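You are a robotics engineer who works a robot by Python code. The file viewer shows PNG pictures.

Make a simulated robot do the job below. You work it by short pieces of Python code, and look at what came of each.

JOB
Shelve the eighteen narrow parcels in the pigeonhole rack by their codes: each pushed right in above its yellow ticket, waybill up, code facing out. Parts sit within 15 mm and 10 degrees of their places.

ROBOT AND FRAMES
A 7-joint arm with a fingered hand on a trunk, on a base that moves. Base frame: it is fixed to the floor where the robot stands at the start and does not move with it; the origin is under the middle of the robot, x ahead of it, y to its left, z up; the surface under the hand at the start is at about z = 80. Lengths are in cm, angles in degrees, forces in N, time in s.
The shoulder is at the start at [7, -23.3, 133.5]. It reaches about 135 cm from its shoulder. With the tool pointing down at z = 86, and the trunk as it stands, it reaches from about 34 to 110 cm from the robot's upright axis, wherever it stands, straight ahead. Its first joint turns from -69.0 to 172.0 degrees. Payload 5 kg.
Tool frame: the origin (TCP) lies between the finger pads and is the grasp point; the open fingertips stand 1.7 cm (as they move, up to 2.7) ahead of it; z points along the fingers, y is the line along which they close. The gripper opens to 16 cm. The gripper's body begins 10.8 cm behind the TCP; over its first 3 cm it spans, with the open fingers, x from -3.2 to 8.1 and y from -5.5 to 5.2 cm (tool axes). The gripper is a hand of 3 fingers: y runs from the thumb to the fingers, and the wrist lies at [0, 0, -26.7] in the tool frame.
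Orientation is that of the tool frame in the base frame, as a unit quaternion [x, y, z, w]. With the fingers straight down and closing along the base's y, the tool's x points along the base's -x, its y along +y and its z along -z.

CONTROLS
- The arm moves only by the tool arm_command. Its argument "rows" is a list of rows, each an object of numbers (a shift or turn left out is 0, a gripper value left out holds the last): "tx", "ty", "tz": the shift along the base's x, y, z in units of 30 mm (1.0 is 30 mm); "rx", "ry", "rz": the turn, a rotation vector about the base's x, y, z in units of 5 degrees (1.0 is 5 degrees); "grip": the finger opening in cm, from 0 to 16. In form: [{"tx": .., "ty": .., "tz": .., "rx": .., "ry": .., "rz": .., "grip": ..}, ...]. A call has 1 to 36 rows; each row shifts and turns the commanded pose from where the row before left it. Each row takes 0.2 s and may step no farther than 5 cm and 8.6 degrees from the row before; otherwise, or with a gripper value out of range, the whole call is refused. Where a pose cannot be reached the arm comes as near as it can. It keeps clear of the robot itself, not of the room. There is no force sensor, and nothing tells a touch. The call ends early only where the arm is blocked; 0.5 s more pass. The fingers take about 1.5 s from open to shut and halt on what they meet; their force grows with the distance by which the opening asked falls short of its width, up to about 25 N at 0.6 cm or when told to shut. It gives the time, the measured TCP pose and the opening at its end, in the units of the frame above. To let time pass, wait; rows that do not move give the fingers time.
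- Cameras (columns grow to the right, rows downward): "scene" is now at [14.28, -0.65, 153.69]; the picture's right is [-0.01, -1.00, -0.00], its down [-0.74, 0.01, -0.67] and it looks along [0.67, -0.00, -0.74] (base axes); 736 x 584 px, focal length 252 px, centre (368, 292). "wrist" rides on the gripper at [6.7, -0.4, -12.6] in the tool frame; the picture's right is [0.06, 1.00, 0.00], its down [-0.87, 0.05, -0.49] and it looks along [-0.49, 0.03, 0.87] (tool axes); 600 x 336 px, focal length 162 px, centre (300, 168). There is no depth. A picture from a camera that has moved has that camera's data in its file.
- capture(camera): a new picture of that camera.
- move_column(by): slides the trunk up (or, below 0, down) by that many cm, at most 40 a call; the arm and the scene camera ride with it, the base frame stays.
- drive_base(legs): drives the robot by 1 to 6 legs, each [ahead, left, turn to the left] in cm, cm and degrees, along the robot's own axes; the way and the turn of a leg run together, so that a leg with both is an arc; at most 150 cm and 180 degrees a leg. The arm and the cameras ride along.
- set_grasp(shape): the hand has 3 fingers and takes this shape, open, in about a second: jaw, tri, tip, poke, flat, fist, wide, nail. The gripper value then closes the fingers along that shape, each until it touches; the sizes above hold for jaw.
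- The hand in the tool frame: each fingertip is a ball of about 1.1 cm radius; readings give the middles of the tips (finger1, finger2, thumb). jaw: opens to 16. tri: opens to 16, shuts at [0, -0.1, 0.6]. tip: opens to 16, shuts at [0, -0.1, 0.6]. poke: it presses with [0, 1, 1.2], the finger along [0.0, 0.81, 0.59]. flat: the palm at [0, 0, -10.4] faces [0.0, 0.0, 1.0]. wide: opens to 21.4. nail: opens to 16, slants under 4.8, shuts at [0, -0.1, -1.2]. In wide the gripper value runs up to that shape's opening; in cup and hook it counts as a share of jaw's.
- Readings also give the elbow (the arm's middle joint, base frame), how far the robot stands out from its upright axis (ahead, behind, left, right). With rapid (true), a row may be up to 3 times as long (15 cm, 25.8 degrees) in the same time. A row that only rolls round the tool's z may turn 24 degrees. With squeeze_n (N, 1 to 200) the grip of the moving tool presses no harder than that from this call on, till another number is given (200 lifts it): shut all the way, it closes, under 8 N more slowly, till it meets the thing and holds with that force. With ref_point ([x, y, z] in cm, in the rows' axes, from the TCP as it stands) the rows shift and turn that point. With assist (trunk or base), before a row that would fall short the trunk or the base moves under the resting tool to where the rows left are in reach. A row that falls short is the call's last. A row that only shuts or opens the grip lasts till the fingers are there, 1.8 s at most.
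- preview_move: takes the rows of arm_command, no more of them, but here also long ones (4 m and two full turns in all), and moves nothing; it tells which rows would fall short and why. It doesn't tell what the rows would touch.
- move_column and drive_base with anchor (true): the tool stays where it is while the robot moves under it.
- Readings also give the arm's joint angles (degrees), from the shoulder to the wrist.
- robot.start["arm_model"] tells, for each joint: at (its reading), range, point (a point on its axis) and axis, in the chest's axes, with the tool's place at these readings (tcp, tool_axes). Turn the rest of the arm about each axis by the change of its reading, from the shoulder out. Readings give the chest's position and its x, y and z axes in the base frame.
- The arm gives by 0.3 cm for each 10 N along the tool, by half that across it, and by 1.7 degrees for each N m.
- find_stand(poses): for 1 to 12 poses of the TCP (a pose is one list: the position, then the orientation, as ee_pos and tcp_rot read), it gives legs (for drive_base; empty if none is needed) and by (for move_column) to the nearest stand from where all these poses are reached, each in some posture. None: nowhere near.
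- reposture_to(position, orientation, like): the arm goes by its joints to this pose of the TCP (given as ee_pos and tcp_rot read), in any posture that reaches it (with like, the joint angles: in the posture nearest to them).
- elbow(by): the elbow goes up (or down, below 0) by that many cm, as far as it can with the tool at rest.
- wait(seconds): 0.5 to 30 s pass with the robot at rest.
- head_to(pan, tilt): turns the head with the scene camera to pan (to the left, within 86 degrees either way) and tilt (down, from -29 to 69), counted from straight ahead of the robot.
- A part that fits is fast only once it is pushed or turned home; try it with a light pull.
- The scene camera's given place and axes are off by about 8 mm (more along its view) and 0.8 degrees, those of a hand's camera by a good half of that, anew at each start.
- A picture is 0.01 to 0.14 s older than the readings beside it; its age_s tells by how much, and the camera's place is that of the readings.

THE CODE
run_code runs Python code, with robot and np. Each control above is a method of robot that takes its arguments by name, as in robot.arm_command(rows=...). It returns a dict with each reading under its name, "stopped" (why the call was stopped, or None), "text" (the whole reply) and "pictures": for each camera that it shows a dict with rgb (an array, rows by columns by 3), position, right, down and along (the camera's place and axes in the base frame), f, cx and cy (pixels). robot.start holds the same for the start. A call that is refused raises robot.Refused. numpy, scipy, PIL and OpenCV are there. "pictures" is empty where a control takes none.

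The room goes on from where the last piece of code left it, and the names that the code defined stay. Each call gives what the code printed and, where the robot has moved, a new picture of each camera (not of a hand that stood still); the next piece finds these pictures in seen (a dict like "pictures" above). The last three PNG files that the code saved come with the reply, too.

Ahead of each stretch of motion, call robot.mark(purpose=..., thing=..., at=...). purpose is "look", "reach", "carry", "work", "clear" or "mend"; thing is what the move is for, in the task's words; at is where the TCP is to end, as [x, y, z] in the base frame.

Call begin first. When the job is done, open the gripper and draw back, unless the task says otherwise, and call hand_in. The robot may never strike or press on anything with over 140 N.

Request:
begin()

```text
The code runs in /workdir/runs/start0.
t: 0.0
ee_pos: [66.28, -17.08, 123.93]
tcp_rot: [0.0, 1.0, 0.001, 0.001]
opening: 15.96
shape: jaw
fingertips: [[1.52, 9.0, 0.69], [-1.54, 8.96, 0.73], [-0.02, -9.22, 0.5]]
joint angles: [128.1, 37.4, -107.4, 115.0, -83.7, 29.5, 74.6]
elbow: [44.5, -54.9, 161.54]
trunk travel left (down, up): [-72.5, 21.5]
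robot x, y, heading: [-0.19, 0.27, -0.1]
stands out: [72.2, 28.0, 28.0, 64.1]
chest position: [0.56, -0.52, 133.41]
chest axes: [[1.0, 0.0, -0.0041], [0.0, 1.0, 0.0037], [0.0041, -0.0037, 1.0]]
head pan, tilt: [-0.5, 47.4]
at 0 s; pictures: scene, wrist
```

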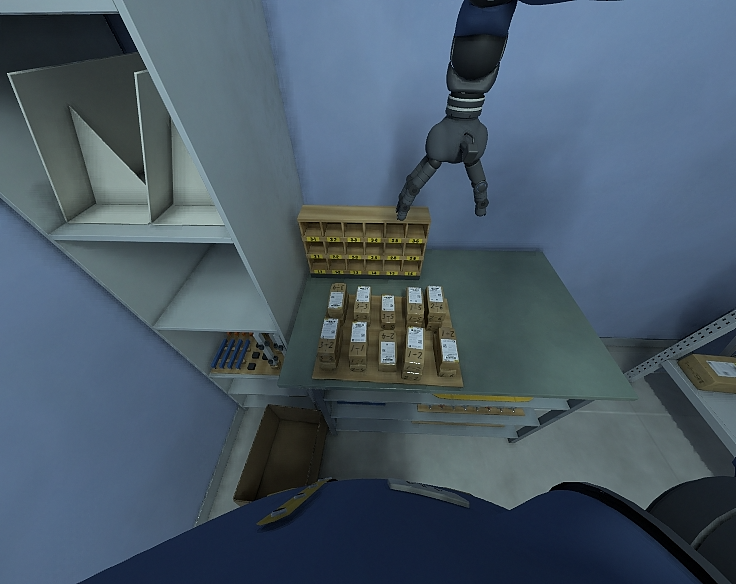

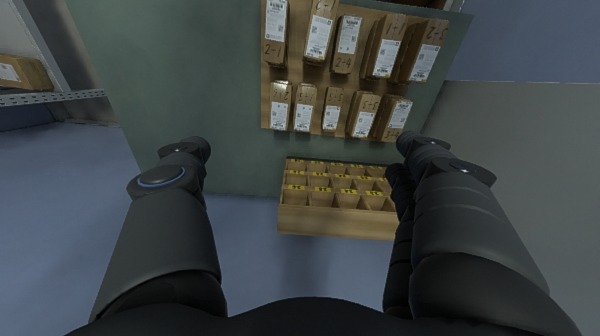

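```python
from PIL import Image
import cv2, json
print(robot.start.keys())
print(robot.start['arm_model'])
print(robot.start['text'])
P=robot.start['pictures']
for k,v in P.items():
    print(k,{a:b for a,b in v.items() if a!='rgb'})
def crop(pic,box,s,name):
    im=Image.fromarray(pic['rgb']).crop(box)
    im=im.resize((im.width*s,im.height*s),Image.BICUBIC); im.save(name)
crop(P['scene'],(280,190,480,400),6,'a.png')
crop(P['wrist'],(240,0,480,250),5,'b.png')
```

```text
dict_keys(['stopped', 'text', 't', 'ee_pos', 'tcp_rot', 'opening', 'shape', 'fingertips', 'joint angles', 'elbow', 'trunk travel left (down, up)', 'robot x, y, heading', 'stands out', 'chest position', 'chest axes', 'head pan, tilt', 'pictures', 'arm_model'])
{'at': [128.06, 37.37, -107.38, 115.01, -83.7, 29.49, 74.64], 'range': [[-66.0, 170.0], [-23.0, 147.0], [-147.0, 147.0], [2.0, 144.0], [-84.0, 84.0], [-115.0, 115.0], [-172.0, 172.0]], 'point': [[6.45, -14.03, 0.13], [6.45, -22.82, 0.17], [16.96, -33.02, 8.5], [43.89, -53.95, 28.41], [60.44, -14.78, 26.1], [64.98, -16.06, 17.94], [65.02, -16.09, 12.44]], 'axis': [[0.0, -1.0, 0.0037], [0.6197, -0.0029, -0.7848], [0.6237, -0.6051, 0.4948], [-0.4491, 0.2406, 0.8605], [0.8357, -0.2275, 0.4998], [0.2648, 0.9643, -0.0039], [0.0074, -0.0061, -1.0]], 'slides': [False, False, False, False, False, False, False], 'tcp': [65.17, -16.22, -8.73], 'tool_axes': [[-1.0, -0.0001, -0.0074], [0.0, 1.0, -0.0061], [0.0074, -0.0061, -1.0]]}
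t: 0.0
ee_pos: [66.28, -17.08, 123.93]
tcp_rot: [0.0, 1.0, 0.001, 0.001]
opening: 15.96
shape: jaw
fingertips: [[1.52, 9.0, 0.69], [-1.54, 8.96, 0.73], [-0.02, -9.22, 0.5]]
joint angles: [128.1, 37.4, -107.4, 115.0, -83.7, 29.5, 74.6]
elbow: [44.5, -54.9, 161.54]
trunk travel left (down, up): [-72.5, 21.5]
robot x, y, heading: [-0.19, 0.27, -0.1]
stands out: [72.2, 28.0, 28.0, 64.1]
chest position: [0.56, -0.52, 133.41]
chest axes: [[1.0, 0.0, -0.0041], [0.0, 1.0, 0.0037], [0.0041, -0.0037, 1.0]]
head pan, tilt: [-0.5, 47.4]
scene {'position': array([ 14.28,  -0.65, 153.69]), 'right': array([-0.009 , -1.    , -0.0037]), 'down': array([-0.7385,  0.0091, -0.6742]), 'along': array([ 0.6742, -0.0033, -0.7385]), 'f': 252.3, 'cx': 368.0, 'cy': 292.0, 'age_s': 0.037}
wrist {'position': array([ 59.63, -17.75, 136.61]), 'right': array([-0.0622,  0.9981,  0.0022]), 'down': array([0.8692, 0.0531, 0.4915]), 'along': array([ 0.4904,  0.0324, -0.8709]), 'f': 162.5, 'cx': 300.0, 'cy': 168.0, 'age_s': 0.022}
at 0 s; pictures: a.png, b.png
```

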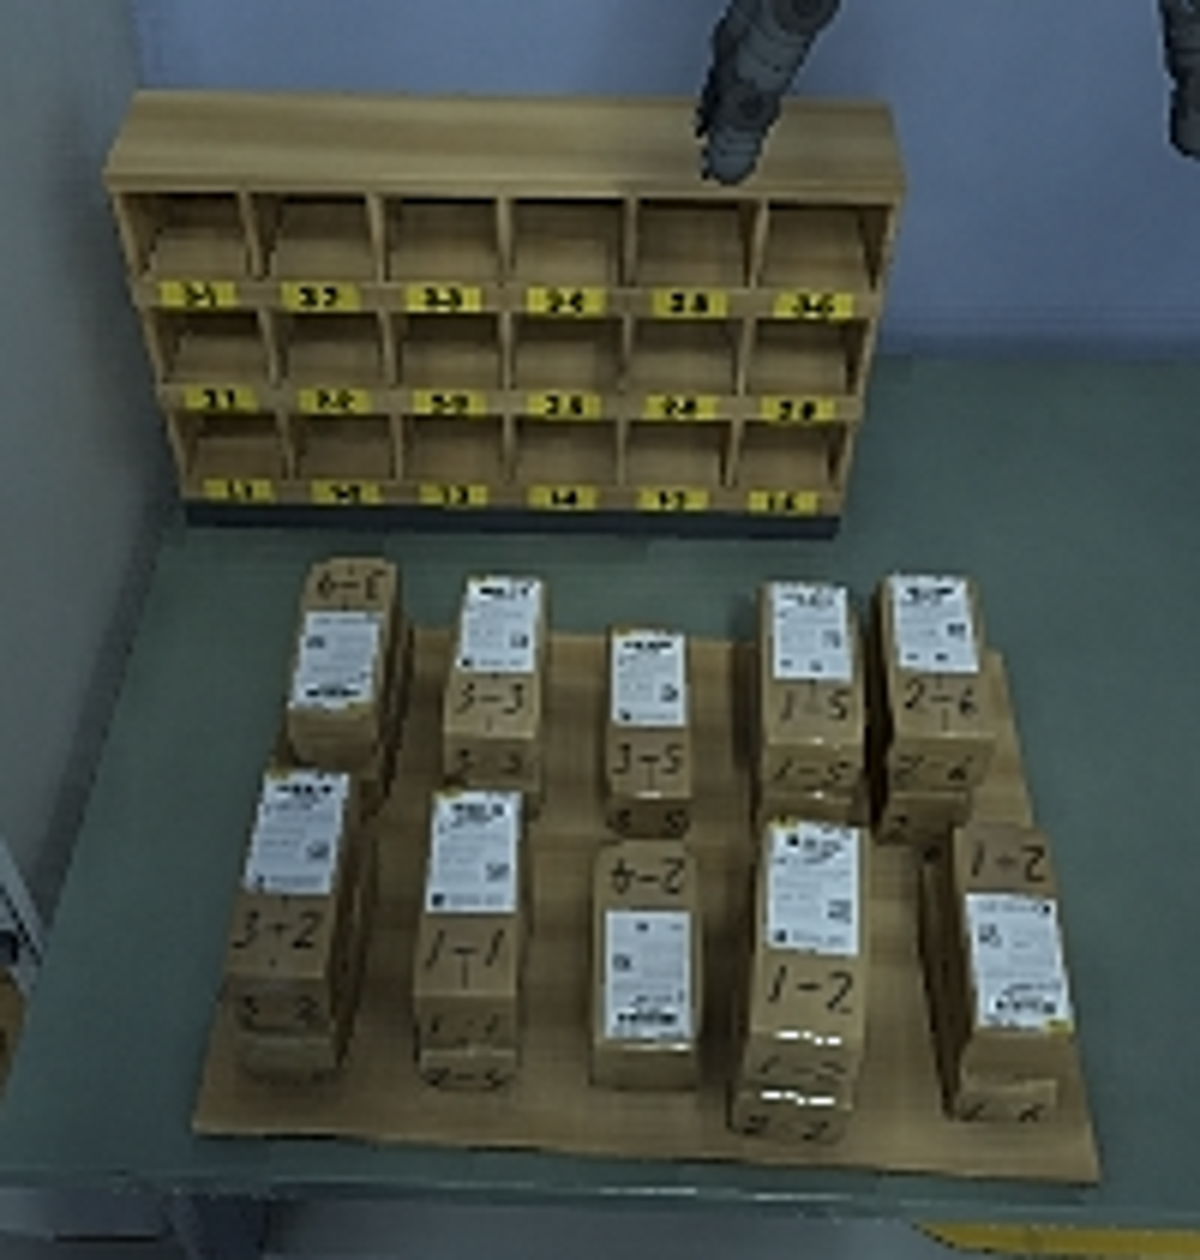

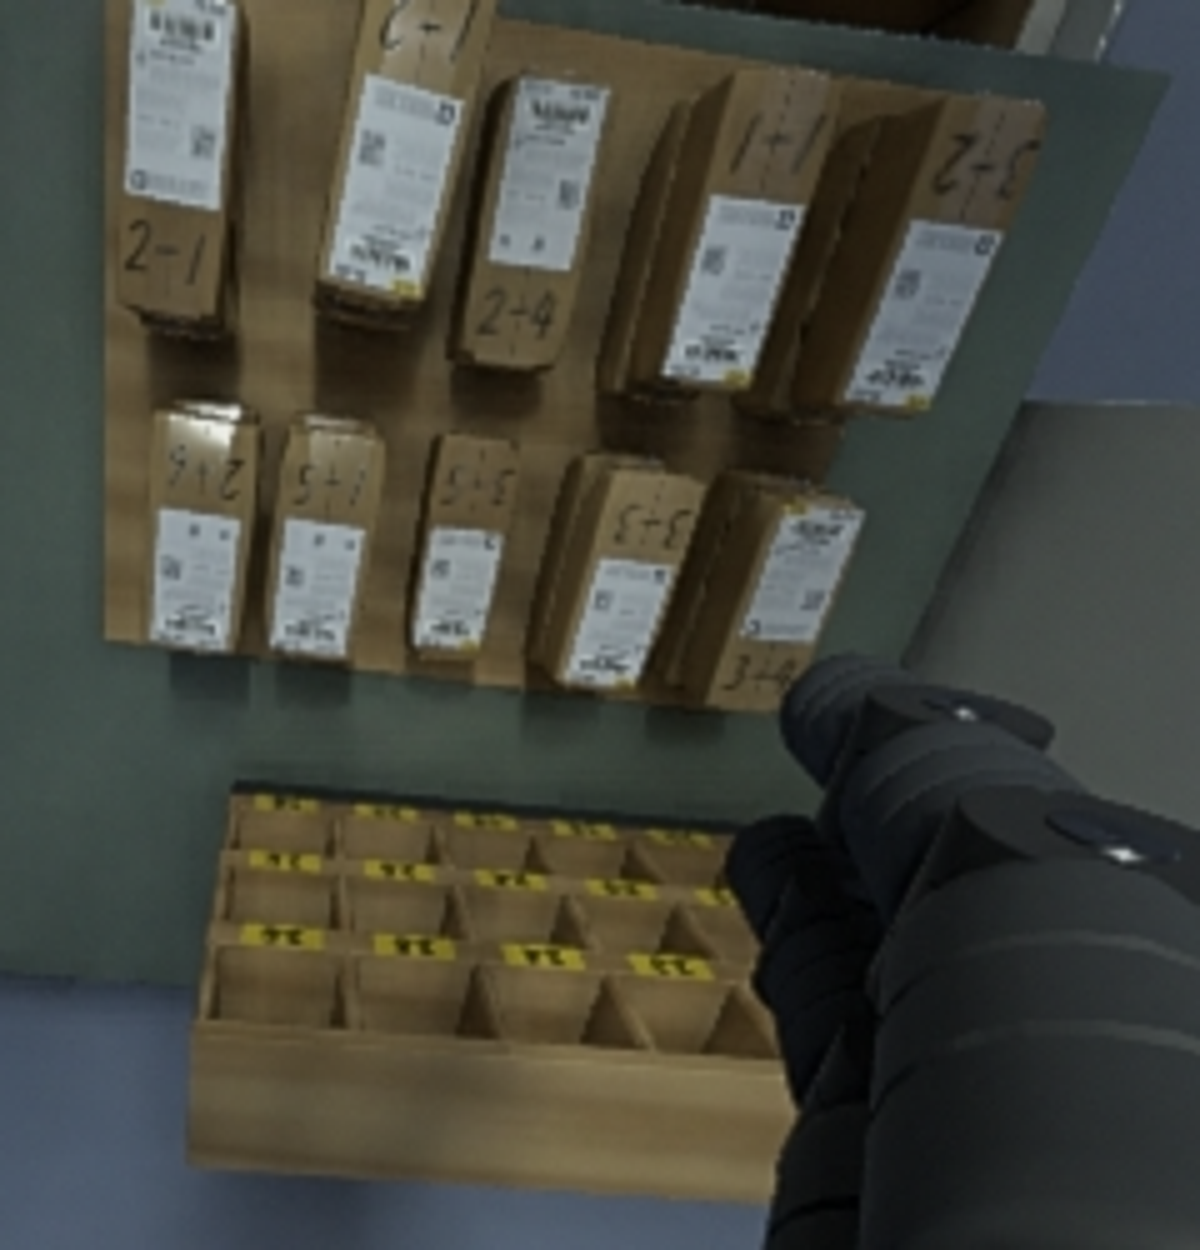

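```python
from scipy.spatial.transform import Rotation as Rot
def ray(p,u,v):
    d=np.array(p['along'])+np.array(p['right'])*(u-p['cx'])/p['f']+np.array(p['down'])*(v-p['cy'])/p['f']
    return np.array(p['position'],float),d/np.linalg.norm(d)
def onz(p,u,v,z):
    o,d=ray(p,u,v); return o+d*(z-o[2])/d[2]
def onx(p,u,v,x):
    o,d=ray(p,u,v); return o+d*(x-o[0])/d[0]
def proj(p,X):
    X=np.asarray(X,float)-np.array(p['position'])
    z=X@np.array(p['along'])
    return np.stack([p['cx']+p['f']*(X@np.array(p['right']))/z,p['cy']+p['f']*(X@np.array(p['down']))/z],-1)
def tri(obs):
    A=np.zeros((3,3));b=np.zeros(3);R=[]
    for p,u,v in obs:
        o,d=ray(p,u,v);M=np.eye(3)-np.outer(d,d);A+=M;b+=M@o;R.append((o,M))
    X=np.linalg.solve(A,b)
    return X,[np.linalg.norm(M@(X-o)) for o,M in R]
np.set_printoptions(precision=2,suppress=True,linewidth=160)
S0=P['scene'];W0=P['wrist']
sa=lambda x,y:(S0,280+x/6,190+y/6)
wb=lambda x,y:(W0,240+x/5,y/5)
for n,a,b in [('rack top front right',(905,185),(197,1030)),('rack top back right',(890,104),(187,1165)),('rack bottom front right',(838,537),(235,781)),
  ('sheet far right',(1001,650),(105,640)),('sheet near left',(193,1131),(1000,90)),
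  ('t3-6',(815,306),(283,938)),('t3-5',(690,304),(415,947)),('t3-4',(567,301),(544,957)),('t3-3',(444,299),(671,966)),
  ('t2-6',(798,409),(285,861)),('t1-6',(783,502),(287,801)),
  ('2-1 label',(965,893),(218,208)),('2-1 label b',(1072,1030),(130,-5)),('2-4 label',(607,910),(570,271)),('2-4 label',(693,1040),(522,77)),
  ('3-5',(613,722),(503,533)),('3-5',(686,632),(414,643)),('3-2',(247,889),(1000,230)),('3-2',(349,771),(843,400)),('3-3',(456,671),(673,562)),('3-3',(545,580),(563,684))]:
    print(n,*tri([sa(*a),wb(*b)]))
for n,a in [('table near left',(0,1160)),('table near right',(1200,1210)),('sheet nl',(193,1131)),('sheet nr',(1098,1181)),('sheet fr',(1001,650)),('rack bl',(187,526)),('rack br',(838,537))]:
    print(n,onz(*sa(*a),80))
for uv in [(278,386),(637,399),(541,250)]: print(onz(S0,*uv,80))
```

```text
rack top front right [ 83.94 -20.7  110.3 ] [np.float64(0.12953762702651048), np.float64(0.12953762702654217)]
rack top back right [ 92.23 -21.23 110.41] [np.float64(0.26123297343441276), np.float64(0.261232973434449)]
rack bottom front right [ 84.65 -21.02  83.8 ] [np.float64(0.31949371645295593), np.float64(0.31949371645295654)]
sheet far right [ 75.28 -29.87  83.06] [np.float64(0.24275051380863777), np.float64(0.24275051380865015)]
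sheet near left [44.95 15.55 83.88] [np.float64(0.3029334612734586), np.float64(0.3029334612734546)]
t3-6 [ 84.87 -17.17 102.05] [np.float64(0.22261714393754461), np.float64(0.2226171439375541)]
t3-5 [ 84.98 -10.16 102.17] [np.float64(0.15521907353581252), np.float64(0.1552190735358365)]
t3-4 [ 85.18  -3.24 102.26] [np.float64(0.10170980680231669), np.float64(0.10170980680234339)]
t3-3 [ 85.43   3.7  102.24] [np.float64(0.04688066922638633), np.float64(0.04688066922639085)]
t2-6 [ 84.66 -17.16  94.63] [np.float64(0.18185421426361253), np.float64(0.18185421426362142)]
t1-6 [ 84.39 -17.13  87.18] [np.float64(0.16599305484007063), np.float64(0.1659930548400679)]
2-1 label [ 53.09 -21.74  90.9 ] [np.float64(0.010103439252184902), np.float64(0.010103439252179621)]
2-1 label b [ 46.24 -25.41  90.29] [np.float64(0.10138638206943427), np.float64(0.1013863820694371)]
2-4 label [54.07 -4.69 88.07] [np.float64(0.0060132670378732645), np.float64(0.006013267037877787)]
2-4 label [47.11 -8.42 87.97] [np.float64(0.010686572800414549), np.float64(0.01068657280041477)]
3-5 [66.44 -5.58 87.44] [np.float64(0.016954090065254952), np.float64(0.016954090065254026)]
3-5 [ 72.94 -10.01  87.7 ] [np.float64(0.15960017529110407), np.float64(0.15960017529111434)]
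3-2 [52.12 12.17 93.31] [np.float64(0.09616092601946746), np.float64(0.09616092601946458)]
3-2 [58.84  7.93 93.29] [np.float64(0.09164085401891017), np.float64(0.09164085401890473)]
3-3 [66.84  2.92 91.38] [np.float64(0.08560592642799031), np.float64(0.08560592642798466)]
3-3 [73.72 -1.77 91.45] [np.float64(0.1949058835012112), np.float64(0.1949058835012241)]
table near left [45.07 25.54 80.  ]
table near right [ 41.99 -33.13  80.  ]
sheet nl [46.45 16.17 80.  ]
sheet nr [ 43.45 -28.57  80.  ]
sheet fr [ 77.87 -31.38  80.  ]
rack bl [89.95 22.68 80.  ]
rack br [ 88.29 -22.42  80.  ]
[44.27 25.95 80.  ]
[ 39.46 -77.01  80.  ]
[106.97 -81.57  80.  ]
at 0 s; pictures: none, as the robot has not moved
```

```python
from scipy.optimize import least_squares
AM=robot.start['arm_model']
q0=np.array(AM['at']);RNG=np.array(AM['range']);PT=np.array(AM['point']);AX=np.array(AM['axis']);AX/=np.linalg.norm(AX,axis=1)[:,None]
TCP0=np.array(AM['tcp']);TA0=np.array(AM['tool_axes']).T
CH=np.array(robot.start['chest position']);CA=np.array(robot.start['chest axes']).T
def fk(q,ch=None,full=False):
    ch=CH if ch is None else ch
    R=np.eye(3);t=np.zeros(3);pts=[]
    for i in range(7):
        pts.append(R@PT[i]+t)
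        Ri=cv2.Rodrigues(AX[i]*np.radians(q[i]-q0[i]))[0]
        t=t+R@(PT[i]-Ri@PT[i]);R=R@Ri
    p=CA@(R@TCP0+t)+ch;Rt=CA@R@TA0
    if full: return p,Rt,np.array([CA@x+ch for x in pts])
    return p,Rt
print(fk(q0,full=True))
def Rtool(tilt,yaw=0,flip=False):
    # tilt: fingers lean toward the heading 'yaw'; flip: camera on the leading side
    R=np.diag([-1.,1,-1])
    if flip: R=R@Rot.from_euler('z',180,degrees=True).as_matrix()
    return Rot.from_euler('z',yaw,degrees=True).as_matrix()@Rot.from_euler('y',-tilt,degrees=True).as_matrix()@R
print(Rtool(30))
def ik(p,R,qi,ch=None,w=0.002):
    mid=RNG.mean(1);half=(RNG[:,1]-RNG[:,0])/2
    def f(q):
        a,b=fk(q,ch)
        return np.r_[a-p,30*cv2.Rodrigues(b@R.T)[0].ravel(),0.05*((q-mid)/half)**3]
    s=least_squares(f,np.clip(qi,RNG[:,0]+.1,RNG[:,1]-.1),bounds=(RNG[:,0],RNG[:,1]),max_nfev=60)
    return s.x,np.linalg.norm(s.fun[:6])
for dz in (0,-20):
  print('dz',dz)
  for nm,p,R in [('place L1 t40',(81,18,90),Rtool(40)),('place R3 t40',(81,-17,105),Rtool(40)),('pick nearL t40',(48,10,91),Rtool(40)),('pick nearR t40',(48,-23,85),Rtool(40)),
     ('place L1 t40 f',(81,18,90),Rtool(40,0,1)),('place R3 t40 f',(81,-17,105),Rtool(40,0,1)),('pick nearL t40 f',(48,10,91),Rtool(40,0,1)),('pick nearR t40 f',(48,-23,85),Rtool(40,0,1)),
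     ('rev nearR t30',(55,-23,89),Rtool(30,180)),('rev nearL t30',(55,10,85),Rtool(30,180)),('rev farL t15',(72,10,89),Rtool(15,180)),
     ('rev nearR t30 f',(55,-23,89),Rtool(30,180,1)),('rev nearL t30 f',(55,10,85),Rtool(30,180,1)),('rev farL t15 f',(72,10,89),Rtool(15,180,1))]:
    best=None
    for j7 in (75,-105):
        qi=q0.copy();qi[6]=j7
        q,e=ik(np.array(p),R,qi,CH+[0,0,dz])
        if best is None or e<best[1]-1e-3: best=(q,e)
    print(nm,best[0].round(0),round(best[1],2),fk(best[0],CH+[0,0,dz],True)[2][3].round(0))
```

```text
(array([ 65.69, -16.71, 124.35]), array([[-1., -0.,  0.],
       [-0.,  1., -0.],
       [-0., -0., -1.]]), array([[  7.01, -14.55, 133.46],
       [  7.01, -23.34, 133.47],
       [ 17.55, -33.57, 141.72],
       [ 44.57, -54.58, 161.44],
       [ 61.11, -15.4 , 159.21],
       [ 65.61, -16.65, 151.02],
       [ 65.63, -16.66, 145.52]]))
[[-0.87  0.    0.5 ]
 [ 0.    1.    0.  ]
 [-0.5   0.   -0.87]]
dz 0
place L1 t40 [  92.    2. -110.   97.  -74.  -40.   96.] 0.0 [ 63. -21. 135.]
place R3 t40 [ 111.   40. -116.  122.  -63.  -32.   78.] 0.0 [ 50. -57. 148.]
pick nearL t40 [ 110.  -23. -125.  136.  -84.  -32.  163.] 0.64 [ 55.   1. 149.]
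pick nearR t40 [ 38.  66. -88. 144.   3. -78.  -3.] 3.95 [ 24. -73. 113.]
place L1 t40 f [ 35.   3. -50. 102. -18. -97. 158.] 0.0 [ 41. -23.  89.]
place R3 t40 f [  24.   -6.    0.  123.  -20. -108.  107.] 0.0 [ 33. -17.  84.]
pick nearL t40 f [ 110.  -23. -125.  136.  -84.  -32.  -17.] 0.65 [ 55.   1. 149.]
pick nearR t40 f [  5.  60. -51. 144.   2. -79. 160.] 3.95 [ 12. -70. 103.]
rev nearR t30 [  96.   40. -114.  110.  -81.   25. -114.] 0.0 [ 52. -57. 136.]
rev nearL t30 [  98.    6. -122.   98.  -58.   34.  -89.] 0.0 [ 63. -26. 140.]
rev farL t15 [ 101.    5. -121.   85.  -64.   29. -100.] 0.0 [ 63. -25. 143.]
rev nearR t30 f [  96.   40. -114.  110.  -81.   25.   66.] 0.0 [ 52. -57. 136.]
rev nearL t30 f [  98.    6. -122.   98.  -57.   34.   91.] 0.0 [ 63. -26. 140.]
rev farL t15 f [ 101.    5. -120.   85.  -64.   28.   80.] 0.0 [ 63. -25. 143.]
dz -20
place L1 t40 [ 109.    3. -105.  102.  -78.  -24.  100.] 0.0 [ 60. -22. 131.]
place R3 t40 [ 126.   40. -110.  120.  -72.  -14.   79.] 0.0 [ 44. -57. 139.]
pick nearL t40 [ 138.  -13. -108.  144.  -71.  -11.  154.] 0.0 [ 44.  -7. 153.]
pick nearR t40 [ 137.   34. -147.  144.  -47.  -20.   92.] 13.33 [ 42. -53. 146.]
place L1 t40 f [  42.   -6.  -42.  107.   -7. -113.  139.] 0.0 [ 47. -15.  74.]
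place R3 t40 f [ 126.   40. -110.  120.  -72.  -14. -101.] 0.0 [ 44. -57. 139.]
pick nearL t40 f [ 139.  -14. -109.  144.  -70.  -11.  -26.] 0.0 [ 43.  -7. 153.]
pick nearR t40 f [ 137.   34. -147.  144.  -47.  -20.  -88.] 13.34 [ 42. -53. 146.]
rev nearR t30 [ 118.   40. -119.  115.  -84.   43. -113.] 0.0 [ 48. -57. 133.]
rev nearL t30 [ 107.   11. -107.  103.  -72.   43.  -88.] 0.0 [ 61. -31. 128.]
rev farL t15 [ 110.    8. -108.   86.  -80.   35. -104.] 0.0 [ 60. -27. 132.]
rev nearR t30 f [ 118.   40. -119.  115.  -84.   43.   67.] 0.0 [ 48. -57. 133.]
rev nearL t30 f [ 107.   11. -107.  103.  -72.   43.   92.] 0.0 [ 61. -31. 128.]
rev farL t15 f [ 110.    8. -108.   86.  -80.   35.   76.] 0.0 [ 60. -27. 131.]
at 0 s; pictures: none, as the robot has not moved
```

```python
def crop(pic,box,s,name,gamma=0.75,grid=0):
    a=(255*(pic['rgb']/255.)**gamma).astype(np.uint8)
    im=Image.fromarray(a).crop(box)
    im=im.resize((im.width*s,im.height*s),Image.LANCZOS); im.save(name)
crop(S0,(292,198,440,285),10,'a.png')
crop(S0,(310,275,465,390),10,'b.png')
crop(S0,(380,0,560,230),5,'c.png',0.55)
```

```text
at 0 s; pictures: a.png, b.png, c.png
```

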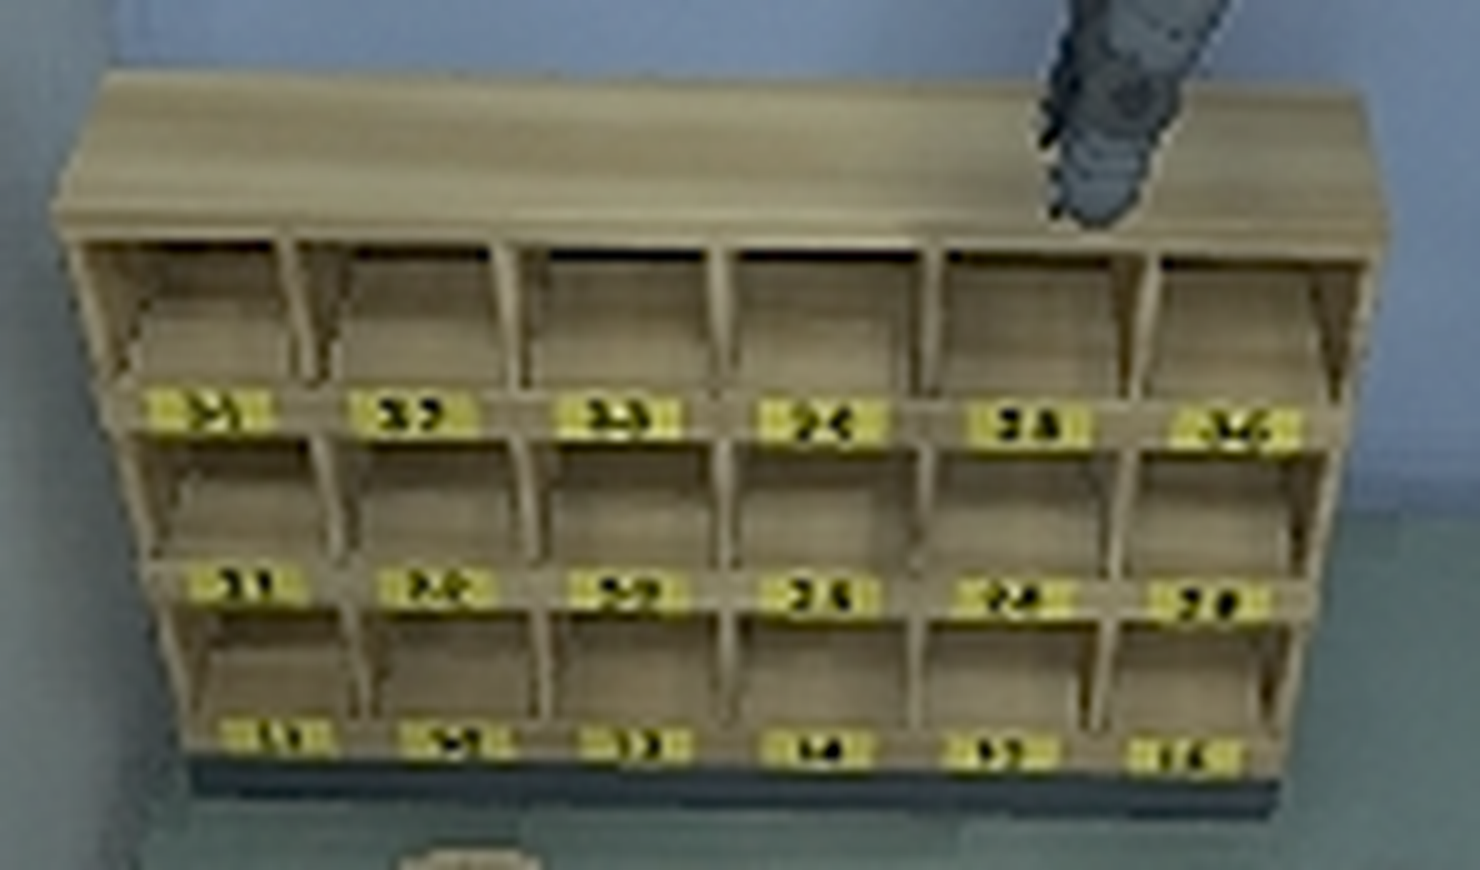

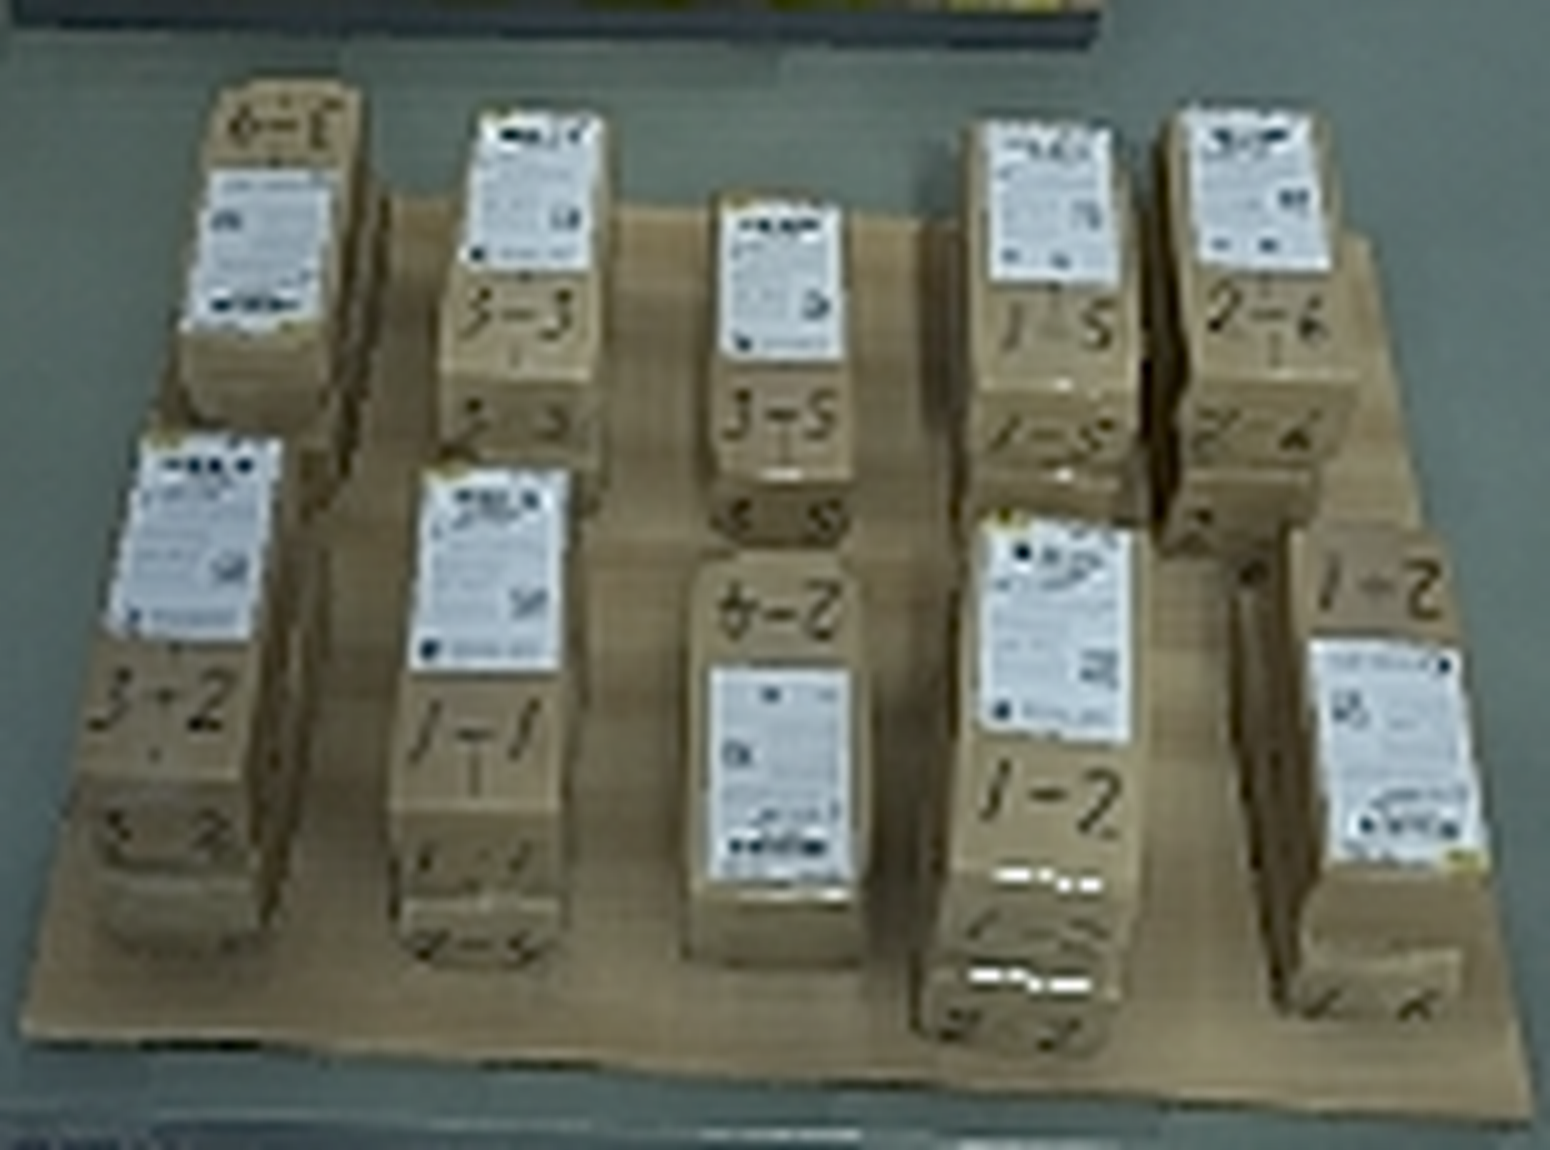

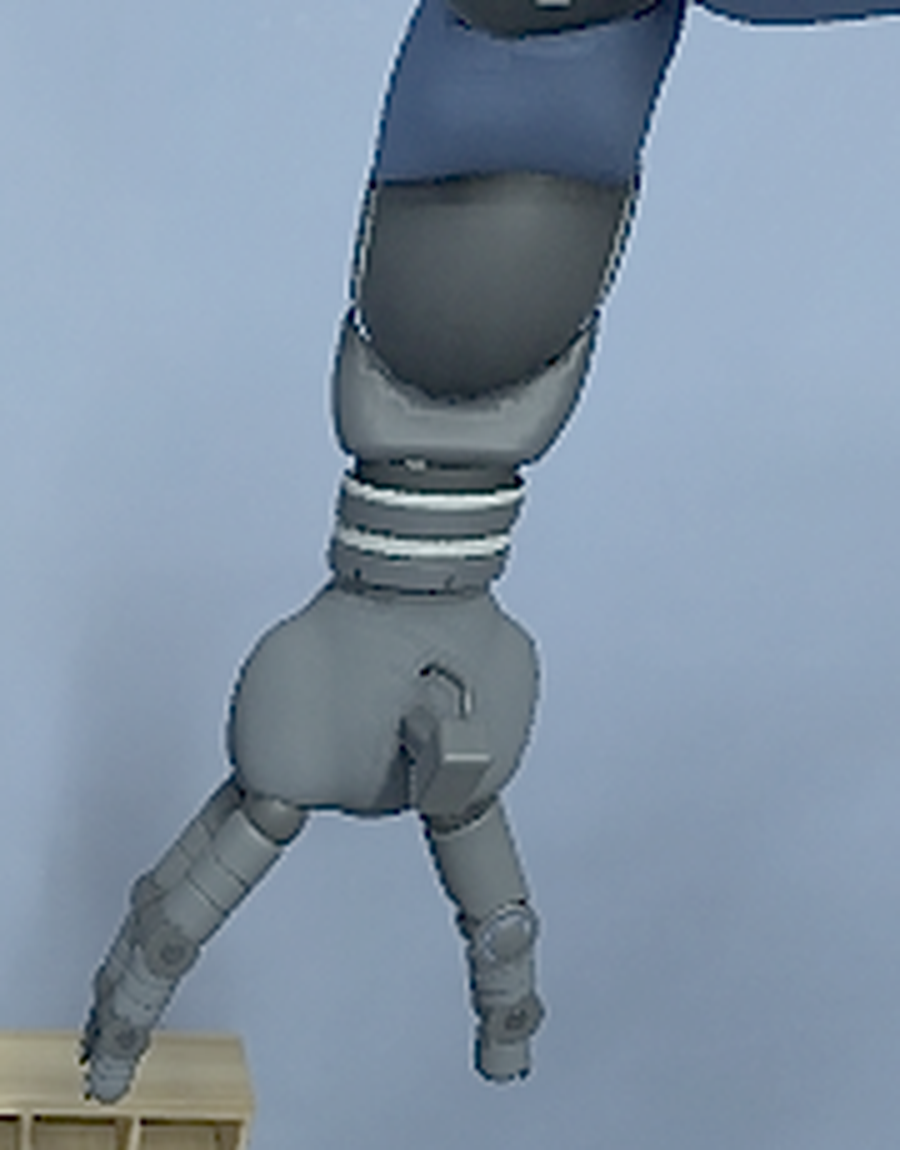

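```python
sb=lambda x,y:(S0,310+x/10,275+y/10)
sr=lambda x,y:(S0,292+x/10,198+y/10)
for n,z,c in [('1-2',92.3,[(948,868),(1135,885),(1150,530),(975,515)]),('1-1',92.5,[(390,808),(562,815),(580,470),(418,468)]),('3-2',93.3,[(72,772),(245,778),(290,438),(133,432)]),
  ('3-5',87.5,[(712,470),(853,474),(850,202),(718,198)]),('2-4',88,[(688,885),(868,892),(858,556),(698,553)]),('1-5',91,[(975,378),(1142,385),(1125,122),(970,118)]),('2-6',91.4,[(1195,372),(1358,378),(1322,108),(1170,106)]),('3-3',91.4,[(440,372),(597,378),(612,113),(470,110)])]:
    X=np.array([onz(*sb(*a),z) for a in c]);print(n,X[:,:2].round(1).tolist(),'L',np.linalg.norm(X[0]-X[3]).round(1),'W',np.linalg.norm(X[0]-X[1]).round(1))
for a in [(735,255),(735,398),(735,447),(735,570),(735,618),(735,725),(735,765),(735,805),(715,255),(922,255),(938,255)]: print(a,onx(*sr(*a),85))
```

```text
1-2 [[45.4, -10.4], [44.8, -15.2], [55.9, -17.4], [56.5, -12.4]] L 11.3 W 4.9
1-1 [[47.1, 4.4], [46.9, -0.2], [58.1, -0.8], [58.2, 4.0]] L 11.1 W 4.6
3-2 [[47.9, 12.8], [47.6, 8.2], [58.8, 7.7], [59.1, 12.4]] L 11.2 W 4.6
3-5 [[61.6, -5.1], [61.4, -9.6], [73.1, -10.4], [73.3, -5.8]] L 11.7 W 4.5
2-4 [[47.1, -3.7], [46.8, -8.7], [58.0, -9.4], [58.2, -4.5]] L 11.1 W 5.0
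1-5 [[62.6, -13.2], [62.2, -18.4], [73.5, -19.6], [73.8, -14.3]] L 11.3 W 5.2
2-6 [[62.4, -20.0], [62.1, -25.0], [73.7, -26.3], [73.9, -21.1]] L 11.5 W 5.0
3-3 [[62.7, 3.5], [62.4, -1.4], [73.8, -2.0], [74.0, 2.8]] L 11.3 W 4.9
(735, 255) [ 85.    -0.32 108.79]
(735, 398) [ 85.    -0.25 103.29]
(735, 447) [ 85.    -0.23 101.27]
(735, 570) [85.   -0.17 95.89]
(735, 618) [85.   -0.15 93.66]
(735, 725) [85.   -0.09 88.36]
(735, 765) [85.   -0.07 86.27]
(735, 805) [85.   -0.04 84.1 ]
(715, 255) [ 85.     0.33 108.8 ]
(922, 255) [ 85.    -6.31 108.73]
(938, 255) [ 85.    -6.83 108.73]
at 0 s; pictures: none, as the robot has not moved
```

```python
import time
poses=[((82,17.5,90.5),Rtool(40)),((82,-17.5,90.5),Rtool(40)),((82,17.5,105.5),Rtool(40)),((82,-17.5,105.5),Rtool(40)),((72,-17.5,105.5),Rtool(40)),
((49,10,91),Rtool(40)),((48,-23,85.5),Rtool(40)),((45,-13,100),Rtool(40)),((55,-23,89),Rtool(35,180)),((55,10,85.5),Rtool(35,180)),((72,10,89),Rtool(0,180))]
def ik2(p,R,qi,ch):
    mid=RNG.mean(1);half=(RNG[:,1]-RNG[:,0])/2
    def f(q):
        a,b=fk(q,ch)
        return np.r_[a-p,30*cv2.Rodrigues(b@R.T)[0].ravel(),0.3*((q-mid)/half)**4]
    s=least_squares(f,np.clip(qi,RNG[:,0]+.1,RNG[:,1]-.1),bounds=(RNG[:,0],RNG[:,1]),max_nfev=25)
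    return s.x,np.linalg.norm(s.fun[:6])
t0=time.time()
for bx,by,dz in [(0,0,15),(-12,0,0),(-12,0,12),(-12,10,0),(-12,10,12),(-20,0,0),(-20,10,0),(-20,10,10),(-20,10,-10),(-15,20,0)]:
    out=[]
    for i,(p,R) in enumerate(poses):
        qi=np.array([90,30,-100,110,-60,-20,80.]) if i<8 else np.array([90,30,-100,100,-60,30,-100.])
        q,e=ik2(np.array(p,float),R,qi,CH+[bx,by,dz])
        m=np.minimum(q-RNG[:,0],RNG[:,1]-q)
        out.append('%d(j%d)'%(m.min(),m.argmin()+1)+('!' if e>0.2 else ''))
    print(bx,by,dz,out)
print(time.time()-t0)
```

```text
0 0 15 ['17(j5)', '36(j4)', '16(j5)', '23(j5)', '16(j4)', '0(j2)!', '0(j3)', '0(j4)!', '15(j5)', '20(j5)', '20(j5)']
-12 0 0 ['19(j5)', '31(j5)', '19(j5)', '22(j5)', '20(j5)', '11(j5)', '5(j4)', '0(j4)!', '10(j3)', '19(j3)', '19(j5)']
-12 0 12 ['27(j5)', '39(j5)', '19(j5)', '26(j5)', '23(j5)', '8(j5)', '14(j4)', '2(j4)', '12(j3)', '17(j5)', '19(j5)']
-12 10 0 ['21(j5)', '32(j5)', '20(j5)', '24(j5)', '21(j5)', '10(j4)', '6(j4)', '0(j4)!', '5(j3)', '17(j3)', '20(j5)']
-12 10 12 ['30(j5)', '44(j5)', '21(j5)', '34(j5)', '26(j5)', '10(j5)', '15(j4)', '0(j4)', '9(j3)', '17(j5)', '20(j5)']
-20 0 0 ['22(j5)', '33(j5)', '19(j5)', '24(j5)', '22(j5)', '14(j5)', '13(j4)', '4(j4)', '3(j3)', '8(j3)', '18(j5)']
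-20 10 0 ['26(j5)', '34(j5)', '21(j5)', '26(j5)', '23(j5)', '15(j5)', '14(j4)', '2(j4)', '0(j3)', '9(j3)', '19(j5)']
-20 10 10 ['33(j5)', '43(j5)', '22(j5)', '35(j5)', '30(j5)', '14(j5)', '21(j4)', '7(j4)', '2(j3)', '8(j3)', '19(j5)']
-20 10 -10 ['22(j5)', '30(j5)', '20(j5)', '23(j5)', '21(j5)', '14(j4)', '9(j4)', '0(j4)', '0(j3)', '8(j3)', '18(j5)']
-15 20 0 ['24(j5)', '39(j5)', '21(j5)', '26(j5)', '24(j5)', '8(j4)', '12(j4)', '0(j4)!', '0(j3)', '13(j3)', '19(j5)']
2.903693437576294
at 0 s; pictures: none, as the robot has not moved
```

```python
robot.mark(purpose="reach",thing="stand for the parcels and the pigeonhole rack",at=[52.3,-17.1,135.9])
r=robot.drive_base(legs=[[-14,0,0]]);print(r['text'])
r=robot.move_column(by=12);print(r['text'])
last=r
```

```text
t: 1.8
ee_pos: [52.11, -17.15, 124.2]
tcp_rot: [0.0, 1.0, 0.001, 0.001]
opening: 15.96
shape: jaw
fingertips: [[1.52, 9.0, 0.69], [-1.54, 8.96, 0.73], [-0.02, -9.22, 0.5]]
joint angles: [128.1, 37.4, -107.3, 115.0, -83.7, 29.5, 74.6]
elbow: [30.53, -54.71, 161.62]
trunk travel left (down, up): [-72.5, 21.5]
robot x, y, heading: [-14.16, -0.13, -0.0]
stands out: [72.0, 28.0, 28.0, 64.1]
chest position: [-13.67, -0.56, 133.4]
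chest axes: [[1.0, -0.0002, -0.003], [0.0002, 1.0, 0.0038], [0.003, -0.0038, 1.0]]
head pan, tilt: [-0.5, 47.4]
t: 3.6
ee_pos: [52.29, -17.12, 136.07]
tcp_rot: [-0.001, 1.0, 0.001, -0.002]
opening: 15.96
shape: jaw
fingertips: [[1.46, 8.99, 0.62], [-1.49, 8.99, 0.56], [-0.02, -9.22, 0.5]]
joint angles: [128.0, 37.4, -107.4, 115.0, -83.7, 29.5, 74.6]
elbow: [30.57, -54.61, 173.49]
trunk travel left (down, up): [-84.5, 9.5]
robot x, y, heading: [-14.12, -0.13, -0.0]
stands out: [72.2, 28.0, 28.0, 64.1]
chest position: [-13.37, -0.56, 145.5]
chest axes: [[1.0, 0.0002, -0.004], [-0.0002, 1.0, 0.0036], [0.004, -0.0036, 1.0]]
head pan, tilt: [-0.5, 47.4]
at 4 s; pictures: scene, wrist
```

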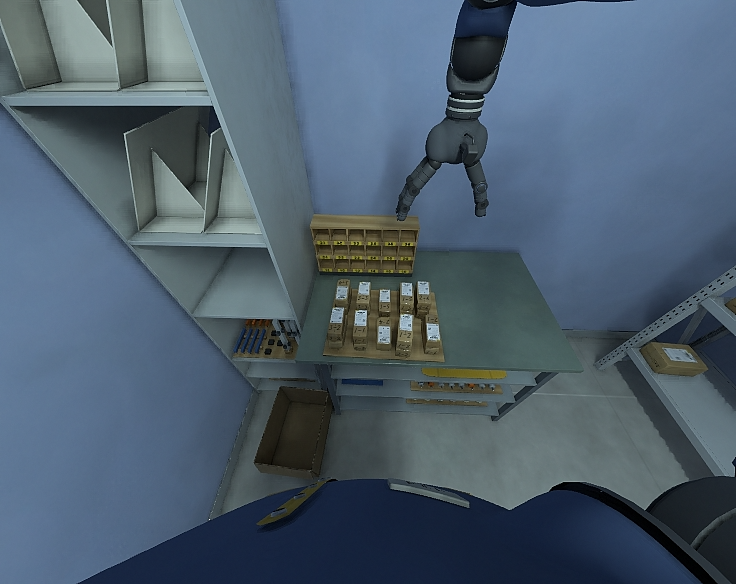

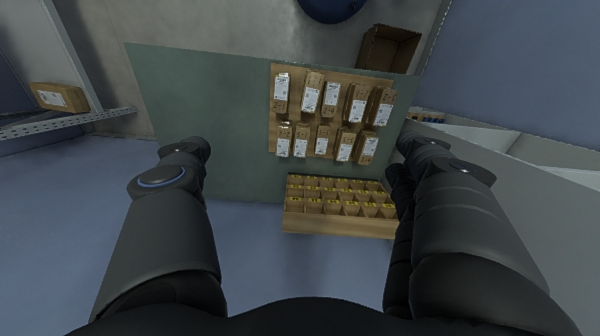

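```python
VIEWS={'S0':S0,'W0':W0,'S1':seen['scene'],'W1':seen['wrist']}
def Rq(q): return Rot.from_quat(q).as_matrix()
VIEWS['W1']['ee']=np.array(last['ee_pos']);VIEWS['W1']['R']=Rq(last['tcp_rot'])
CMD={'p':np.array(last['ee_pos'],float),'R':Rq(last['tcp_rot']),'g':16.0}
LOG=[]
def plan(wps,p=None,R=None,g=None,v=4.2,w=7.5,blend=0.0):
    """wps: list of (pos,R,grip[,speed]); polyline with rounded corners, eased at both ends"""
    p=CMD['p'] if p is None else p;R=CMD['R'] if R is None else R;g=CMD['g'] if g is None else g
    Ps=[np.array(p,float)];Rs=[Rot.from_matrix(R)];Gs=[g];T=[0.]
    for wp in wps:
        pp=np.array(wp[0],float);rr=Rs[-1] if wp[1] is None else Rot.from_matrix(wp[1]);gg=Gs[-1] if wp[2] is None else wp[2]
        vv=wp[3] if len(wp)>3 else v
        d=max(np.linalg.norm(pp-Ps[-1])/vv,np.degrees((rr*Rs[-1].inv()).magnitude())/w,abs(gg-Gs[-1])/2.5,1e-3)
        Ps.append(pp);Rs.append(rr);Gs.append(gg);T.append(T[-1]+d)
    from scipy.spatial.transform import Slerp
    sl=Slerp(T,Rot.concatenate(Rs));Ps=np.array(Ps)
    win=1.0+blend
    n=int(np.ceil(T[-1]+win-1e-6));sc=T[-1]/max(n-win,1e-6) if n>win else T[-1]
    out=[]
    for k in range(1,n+1):
        ts=np.clip((k-np.linspace(0,win,9))*sc,0,T[-1]) if k<n else np.full(9,T[-1])
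        pp=np.array([np.interp(ts,T,Ps[:,j]).mean() for j in range(3)])
        out.append((pp,sl(ts).mean(),float(np.interp(ts,T,Gs).mean())))
    rows=[];pp,rr=Ps[0],Rs[0]
    for a,b,c in out:
        d=(a-pp)/3;rv=np.degrees((b*rr.inv()).as_rotvec())/5
        rows.append(dict(tx=float(d[0]),ty=float(d[1]),tz=float(d[2]),rx=float(rv[0]),ry=float(rv[1]),rz=float(rv[2]),grip=float(np.clip(c,0,16))))
        pp,rr=a,b
    return rows,(pp,rr.as_matrix(),Gs[-1])
def send(rows,end,name=None,**kw):
    global last
    for i in range(0,len(rows),36):
        r=robot.arm_command(rows=rows[i:i+36],**kw);last=r
        if r['stopped']: break
    CMD['p'],CMD['R'],CMD['g']=np.array(end[0]),end[1],end[2]
    e=np.array(r['ee_pos'])-CMD['p'];er=np.degrees(Rot.from_matrix(Rq(r['tcp_rot'])@CMD['R'].T).as_rotvec())
    LOG.append((name,CMD['p'].copy(),CMD['R'].copy(),e,er))
    print(name,'t',r['t'],'rows',len(rows),'ee',r['ee_pos'],'err',e,er,'open',r['opening'],'q',r['joint angles'],'STOP '+str(r['stopped']) if r['stopped'] else '')
    if name: keep(name,r)
    if r['stopped']: print(r['text']); raise RuntimeError('stopped')
    return r
def keep(name,r):
    pics=r['pictures']
    w=pics['wrist'] if 'wrist' in pics else robot.capture(camera='wrist')['pictures']['wrist']
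    w['ee']=np.array(r['ee_pos']);w['R']=Rq(r['tcp_rot']);w['cp']=CMD['p'].copy();w['cR']=CMD['R'].copy();w['tips']=np.array(r['fingertips']);w['open']=r['opening']
    VIEWS[name]=w
def go(wps,name=None,v=4.2,w=7.5,blend=0.0,**kw):
    rows,end=plan(wps,v=v,w=w,blend=blend)
    return send(rows,end,name,**kw)
def prev(wps,**k):
    rows,end=plan(wps,**k);print(len(rows),robot.preview_move(rows=rows[:36])['text'])
prev([((53,-8,114),Rtool(22),10),((49,6,103),Rtool(40),7.5),((49,10,92),Rtool(40),7.5)])
robot.mark(purpose="reach",thing="parcel 3-2",at=[49.5,10.4,91.5])
r=go([((53,-8,114),Rtool(22),10)],'A1')
print(r['text'],r['pictures'].keys())
```

```text
14 every row is in reach
fingertips at the last pose, as now bent (base frame): [[48.0, 19.1, 90.7], [50.3, 19.1, 92.6], [49.0, 0.9, 91.7]]
A1 t 6.1 rows 7 ee [52.76, -7.69, 113.96] err [-0.24  0.31 -0.04] [ 0.25 -0.15 -0.07] open 9.81 q [119.2, 24.9, -122.4, 129.6, -62.7, -13.1, 99.8] 
t: 6.1
ee_pos: [52.76, -7.69, 113.96]
tcp_rot: [0.001, 0.981, 0.002, 0.192]
opening: 9.81
shape: jaw
fingertips: [[1.49, 6.0, 0.58], [-1.48, 5.95, 0.64], [-0.01, -6.2, 0.4]]
joint angles: [119.2, 24.9, -122.4, 129.6, -62.7, -13.1, 99.8]
elbow: [39.72, -44.15, 169.47]
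joints allow a turn about the tool's z of: [70.0, -270.0]
trunk travel left (down, up): [-84.5, 9.5]
robot x, y, heading: [-14.12, -0.13, -0.0]
stands out: [69.9, 28.0, 28.0, 53.8]
chest position: [-13.39, -0.45, 145.53]
chest axes: [[1.0, 0.0003, -0.0043], [-0.0003, 1.0, 0.003], [0.0043, -0.003, 1.0]]
head pan, tilt: [-0.5, 47.4] dict_keys([])
at 6 s; pictures: scene, wrist
```

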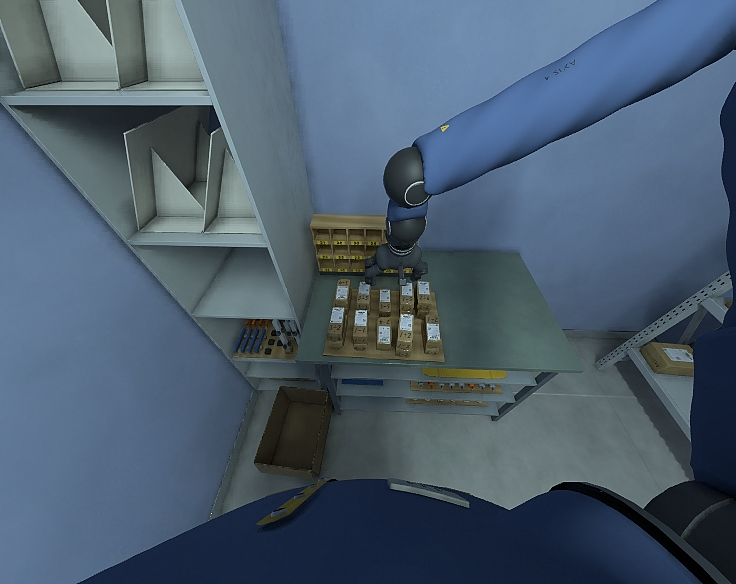

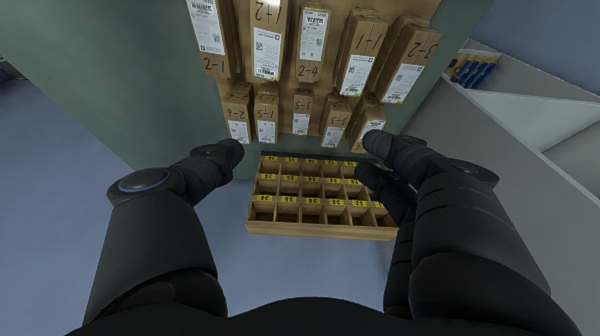

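```python
r=go([((49,2,104),Rtool(36),8.0)],'A2')
r=go([((47,10.3,97.5),Rtool(40),7.5)],'A3')
def up(name,out,s=3,box=None,gamma=0.7):
    p=VIEWS[name] if isinstance(name,str) else name
    a=(255*(p['rgb'][::-1,::-1]/255.)**gamma).astype(np.uint8)
    im=Image.fromarray(a)
    if box: im=im.crop(box)
    im.resize((im.width*s,im.height*s),Image.LANCZOS).save(out)
up('A1','a.png',5,(160,80,460,336));up('A2','b.png',4,(120,60,520,336));up('A3','c.png',4,(120,60,520,336))
print({k:v for k,v in VIEWS['A3'].items() if k!='rgb'})
```

```text
A2 t 7.8 rows 5 ee [48.73, 2.12, 104.2] err [-0.27  0.12  0.2 ] [ 0.14 -0.36 -0.07] open 7.84 q [109.7, 2.6, -127.3, 130.9, -71.1, -37.3, 127.6] 
A3 t 9.6 rows 4 ee [46.87, 10.27, 97.64] err [-0.13 -0.03  0.14] [ 0.15 -0.13 -0.07] open 7.52 q [102.8, -11.1, -129.5, 122.8, -77.0, -40.6, 139.0] 
{'position': array([ 33.79,   9.88, 103.  ]), 'right': array([-0.05,  1.  , -0.04]), 'down': array([0.35, 0.05, 0.94]), 'along': array([ 0.94,  0.03, -0.35]), 'f': 162.5, 'cx': 300.0, 'cy': 168.0, 'age_s': 0.046, 'ee': array([46.87, 10.27, 97.64]), 'R': array([[-0.76,  0.  ,  0.64],
       [ 0.  ,  1.  ,  0.  ],
       [-0.64,  0.  , -0.76]]), 'cp': array([47. , 10.3, 97.5]), 'cR': array([[-0.77,  0.  ,  0.64],
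       [ 0.  ,  1.  ,  0.  ],
       [-0.64,  0.  , -0.77]]), 'tips': array([[ 1.55,  4.8 ,  0.59],
       [-1.52,  4.79,  0.57],
       [ 0.  , -4.86,  0.5 ]]), 'open': 7.52}
at 10 s; pictures: scene, wrist, a.png, b.png, c.png
```

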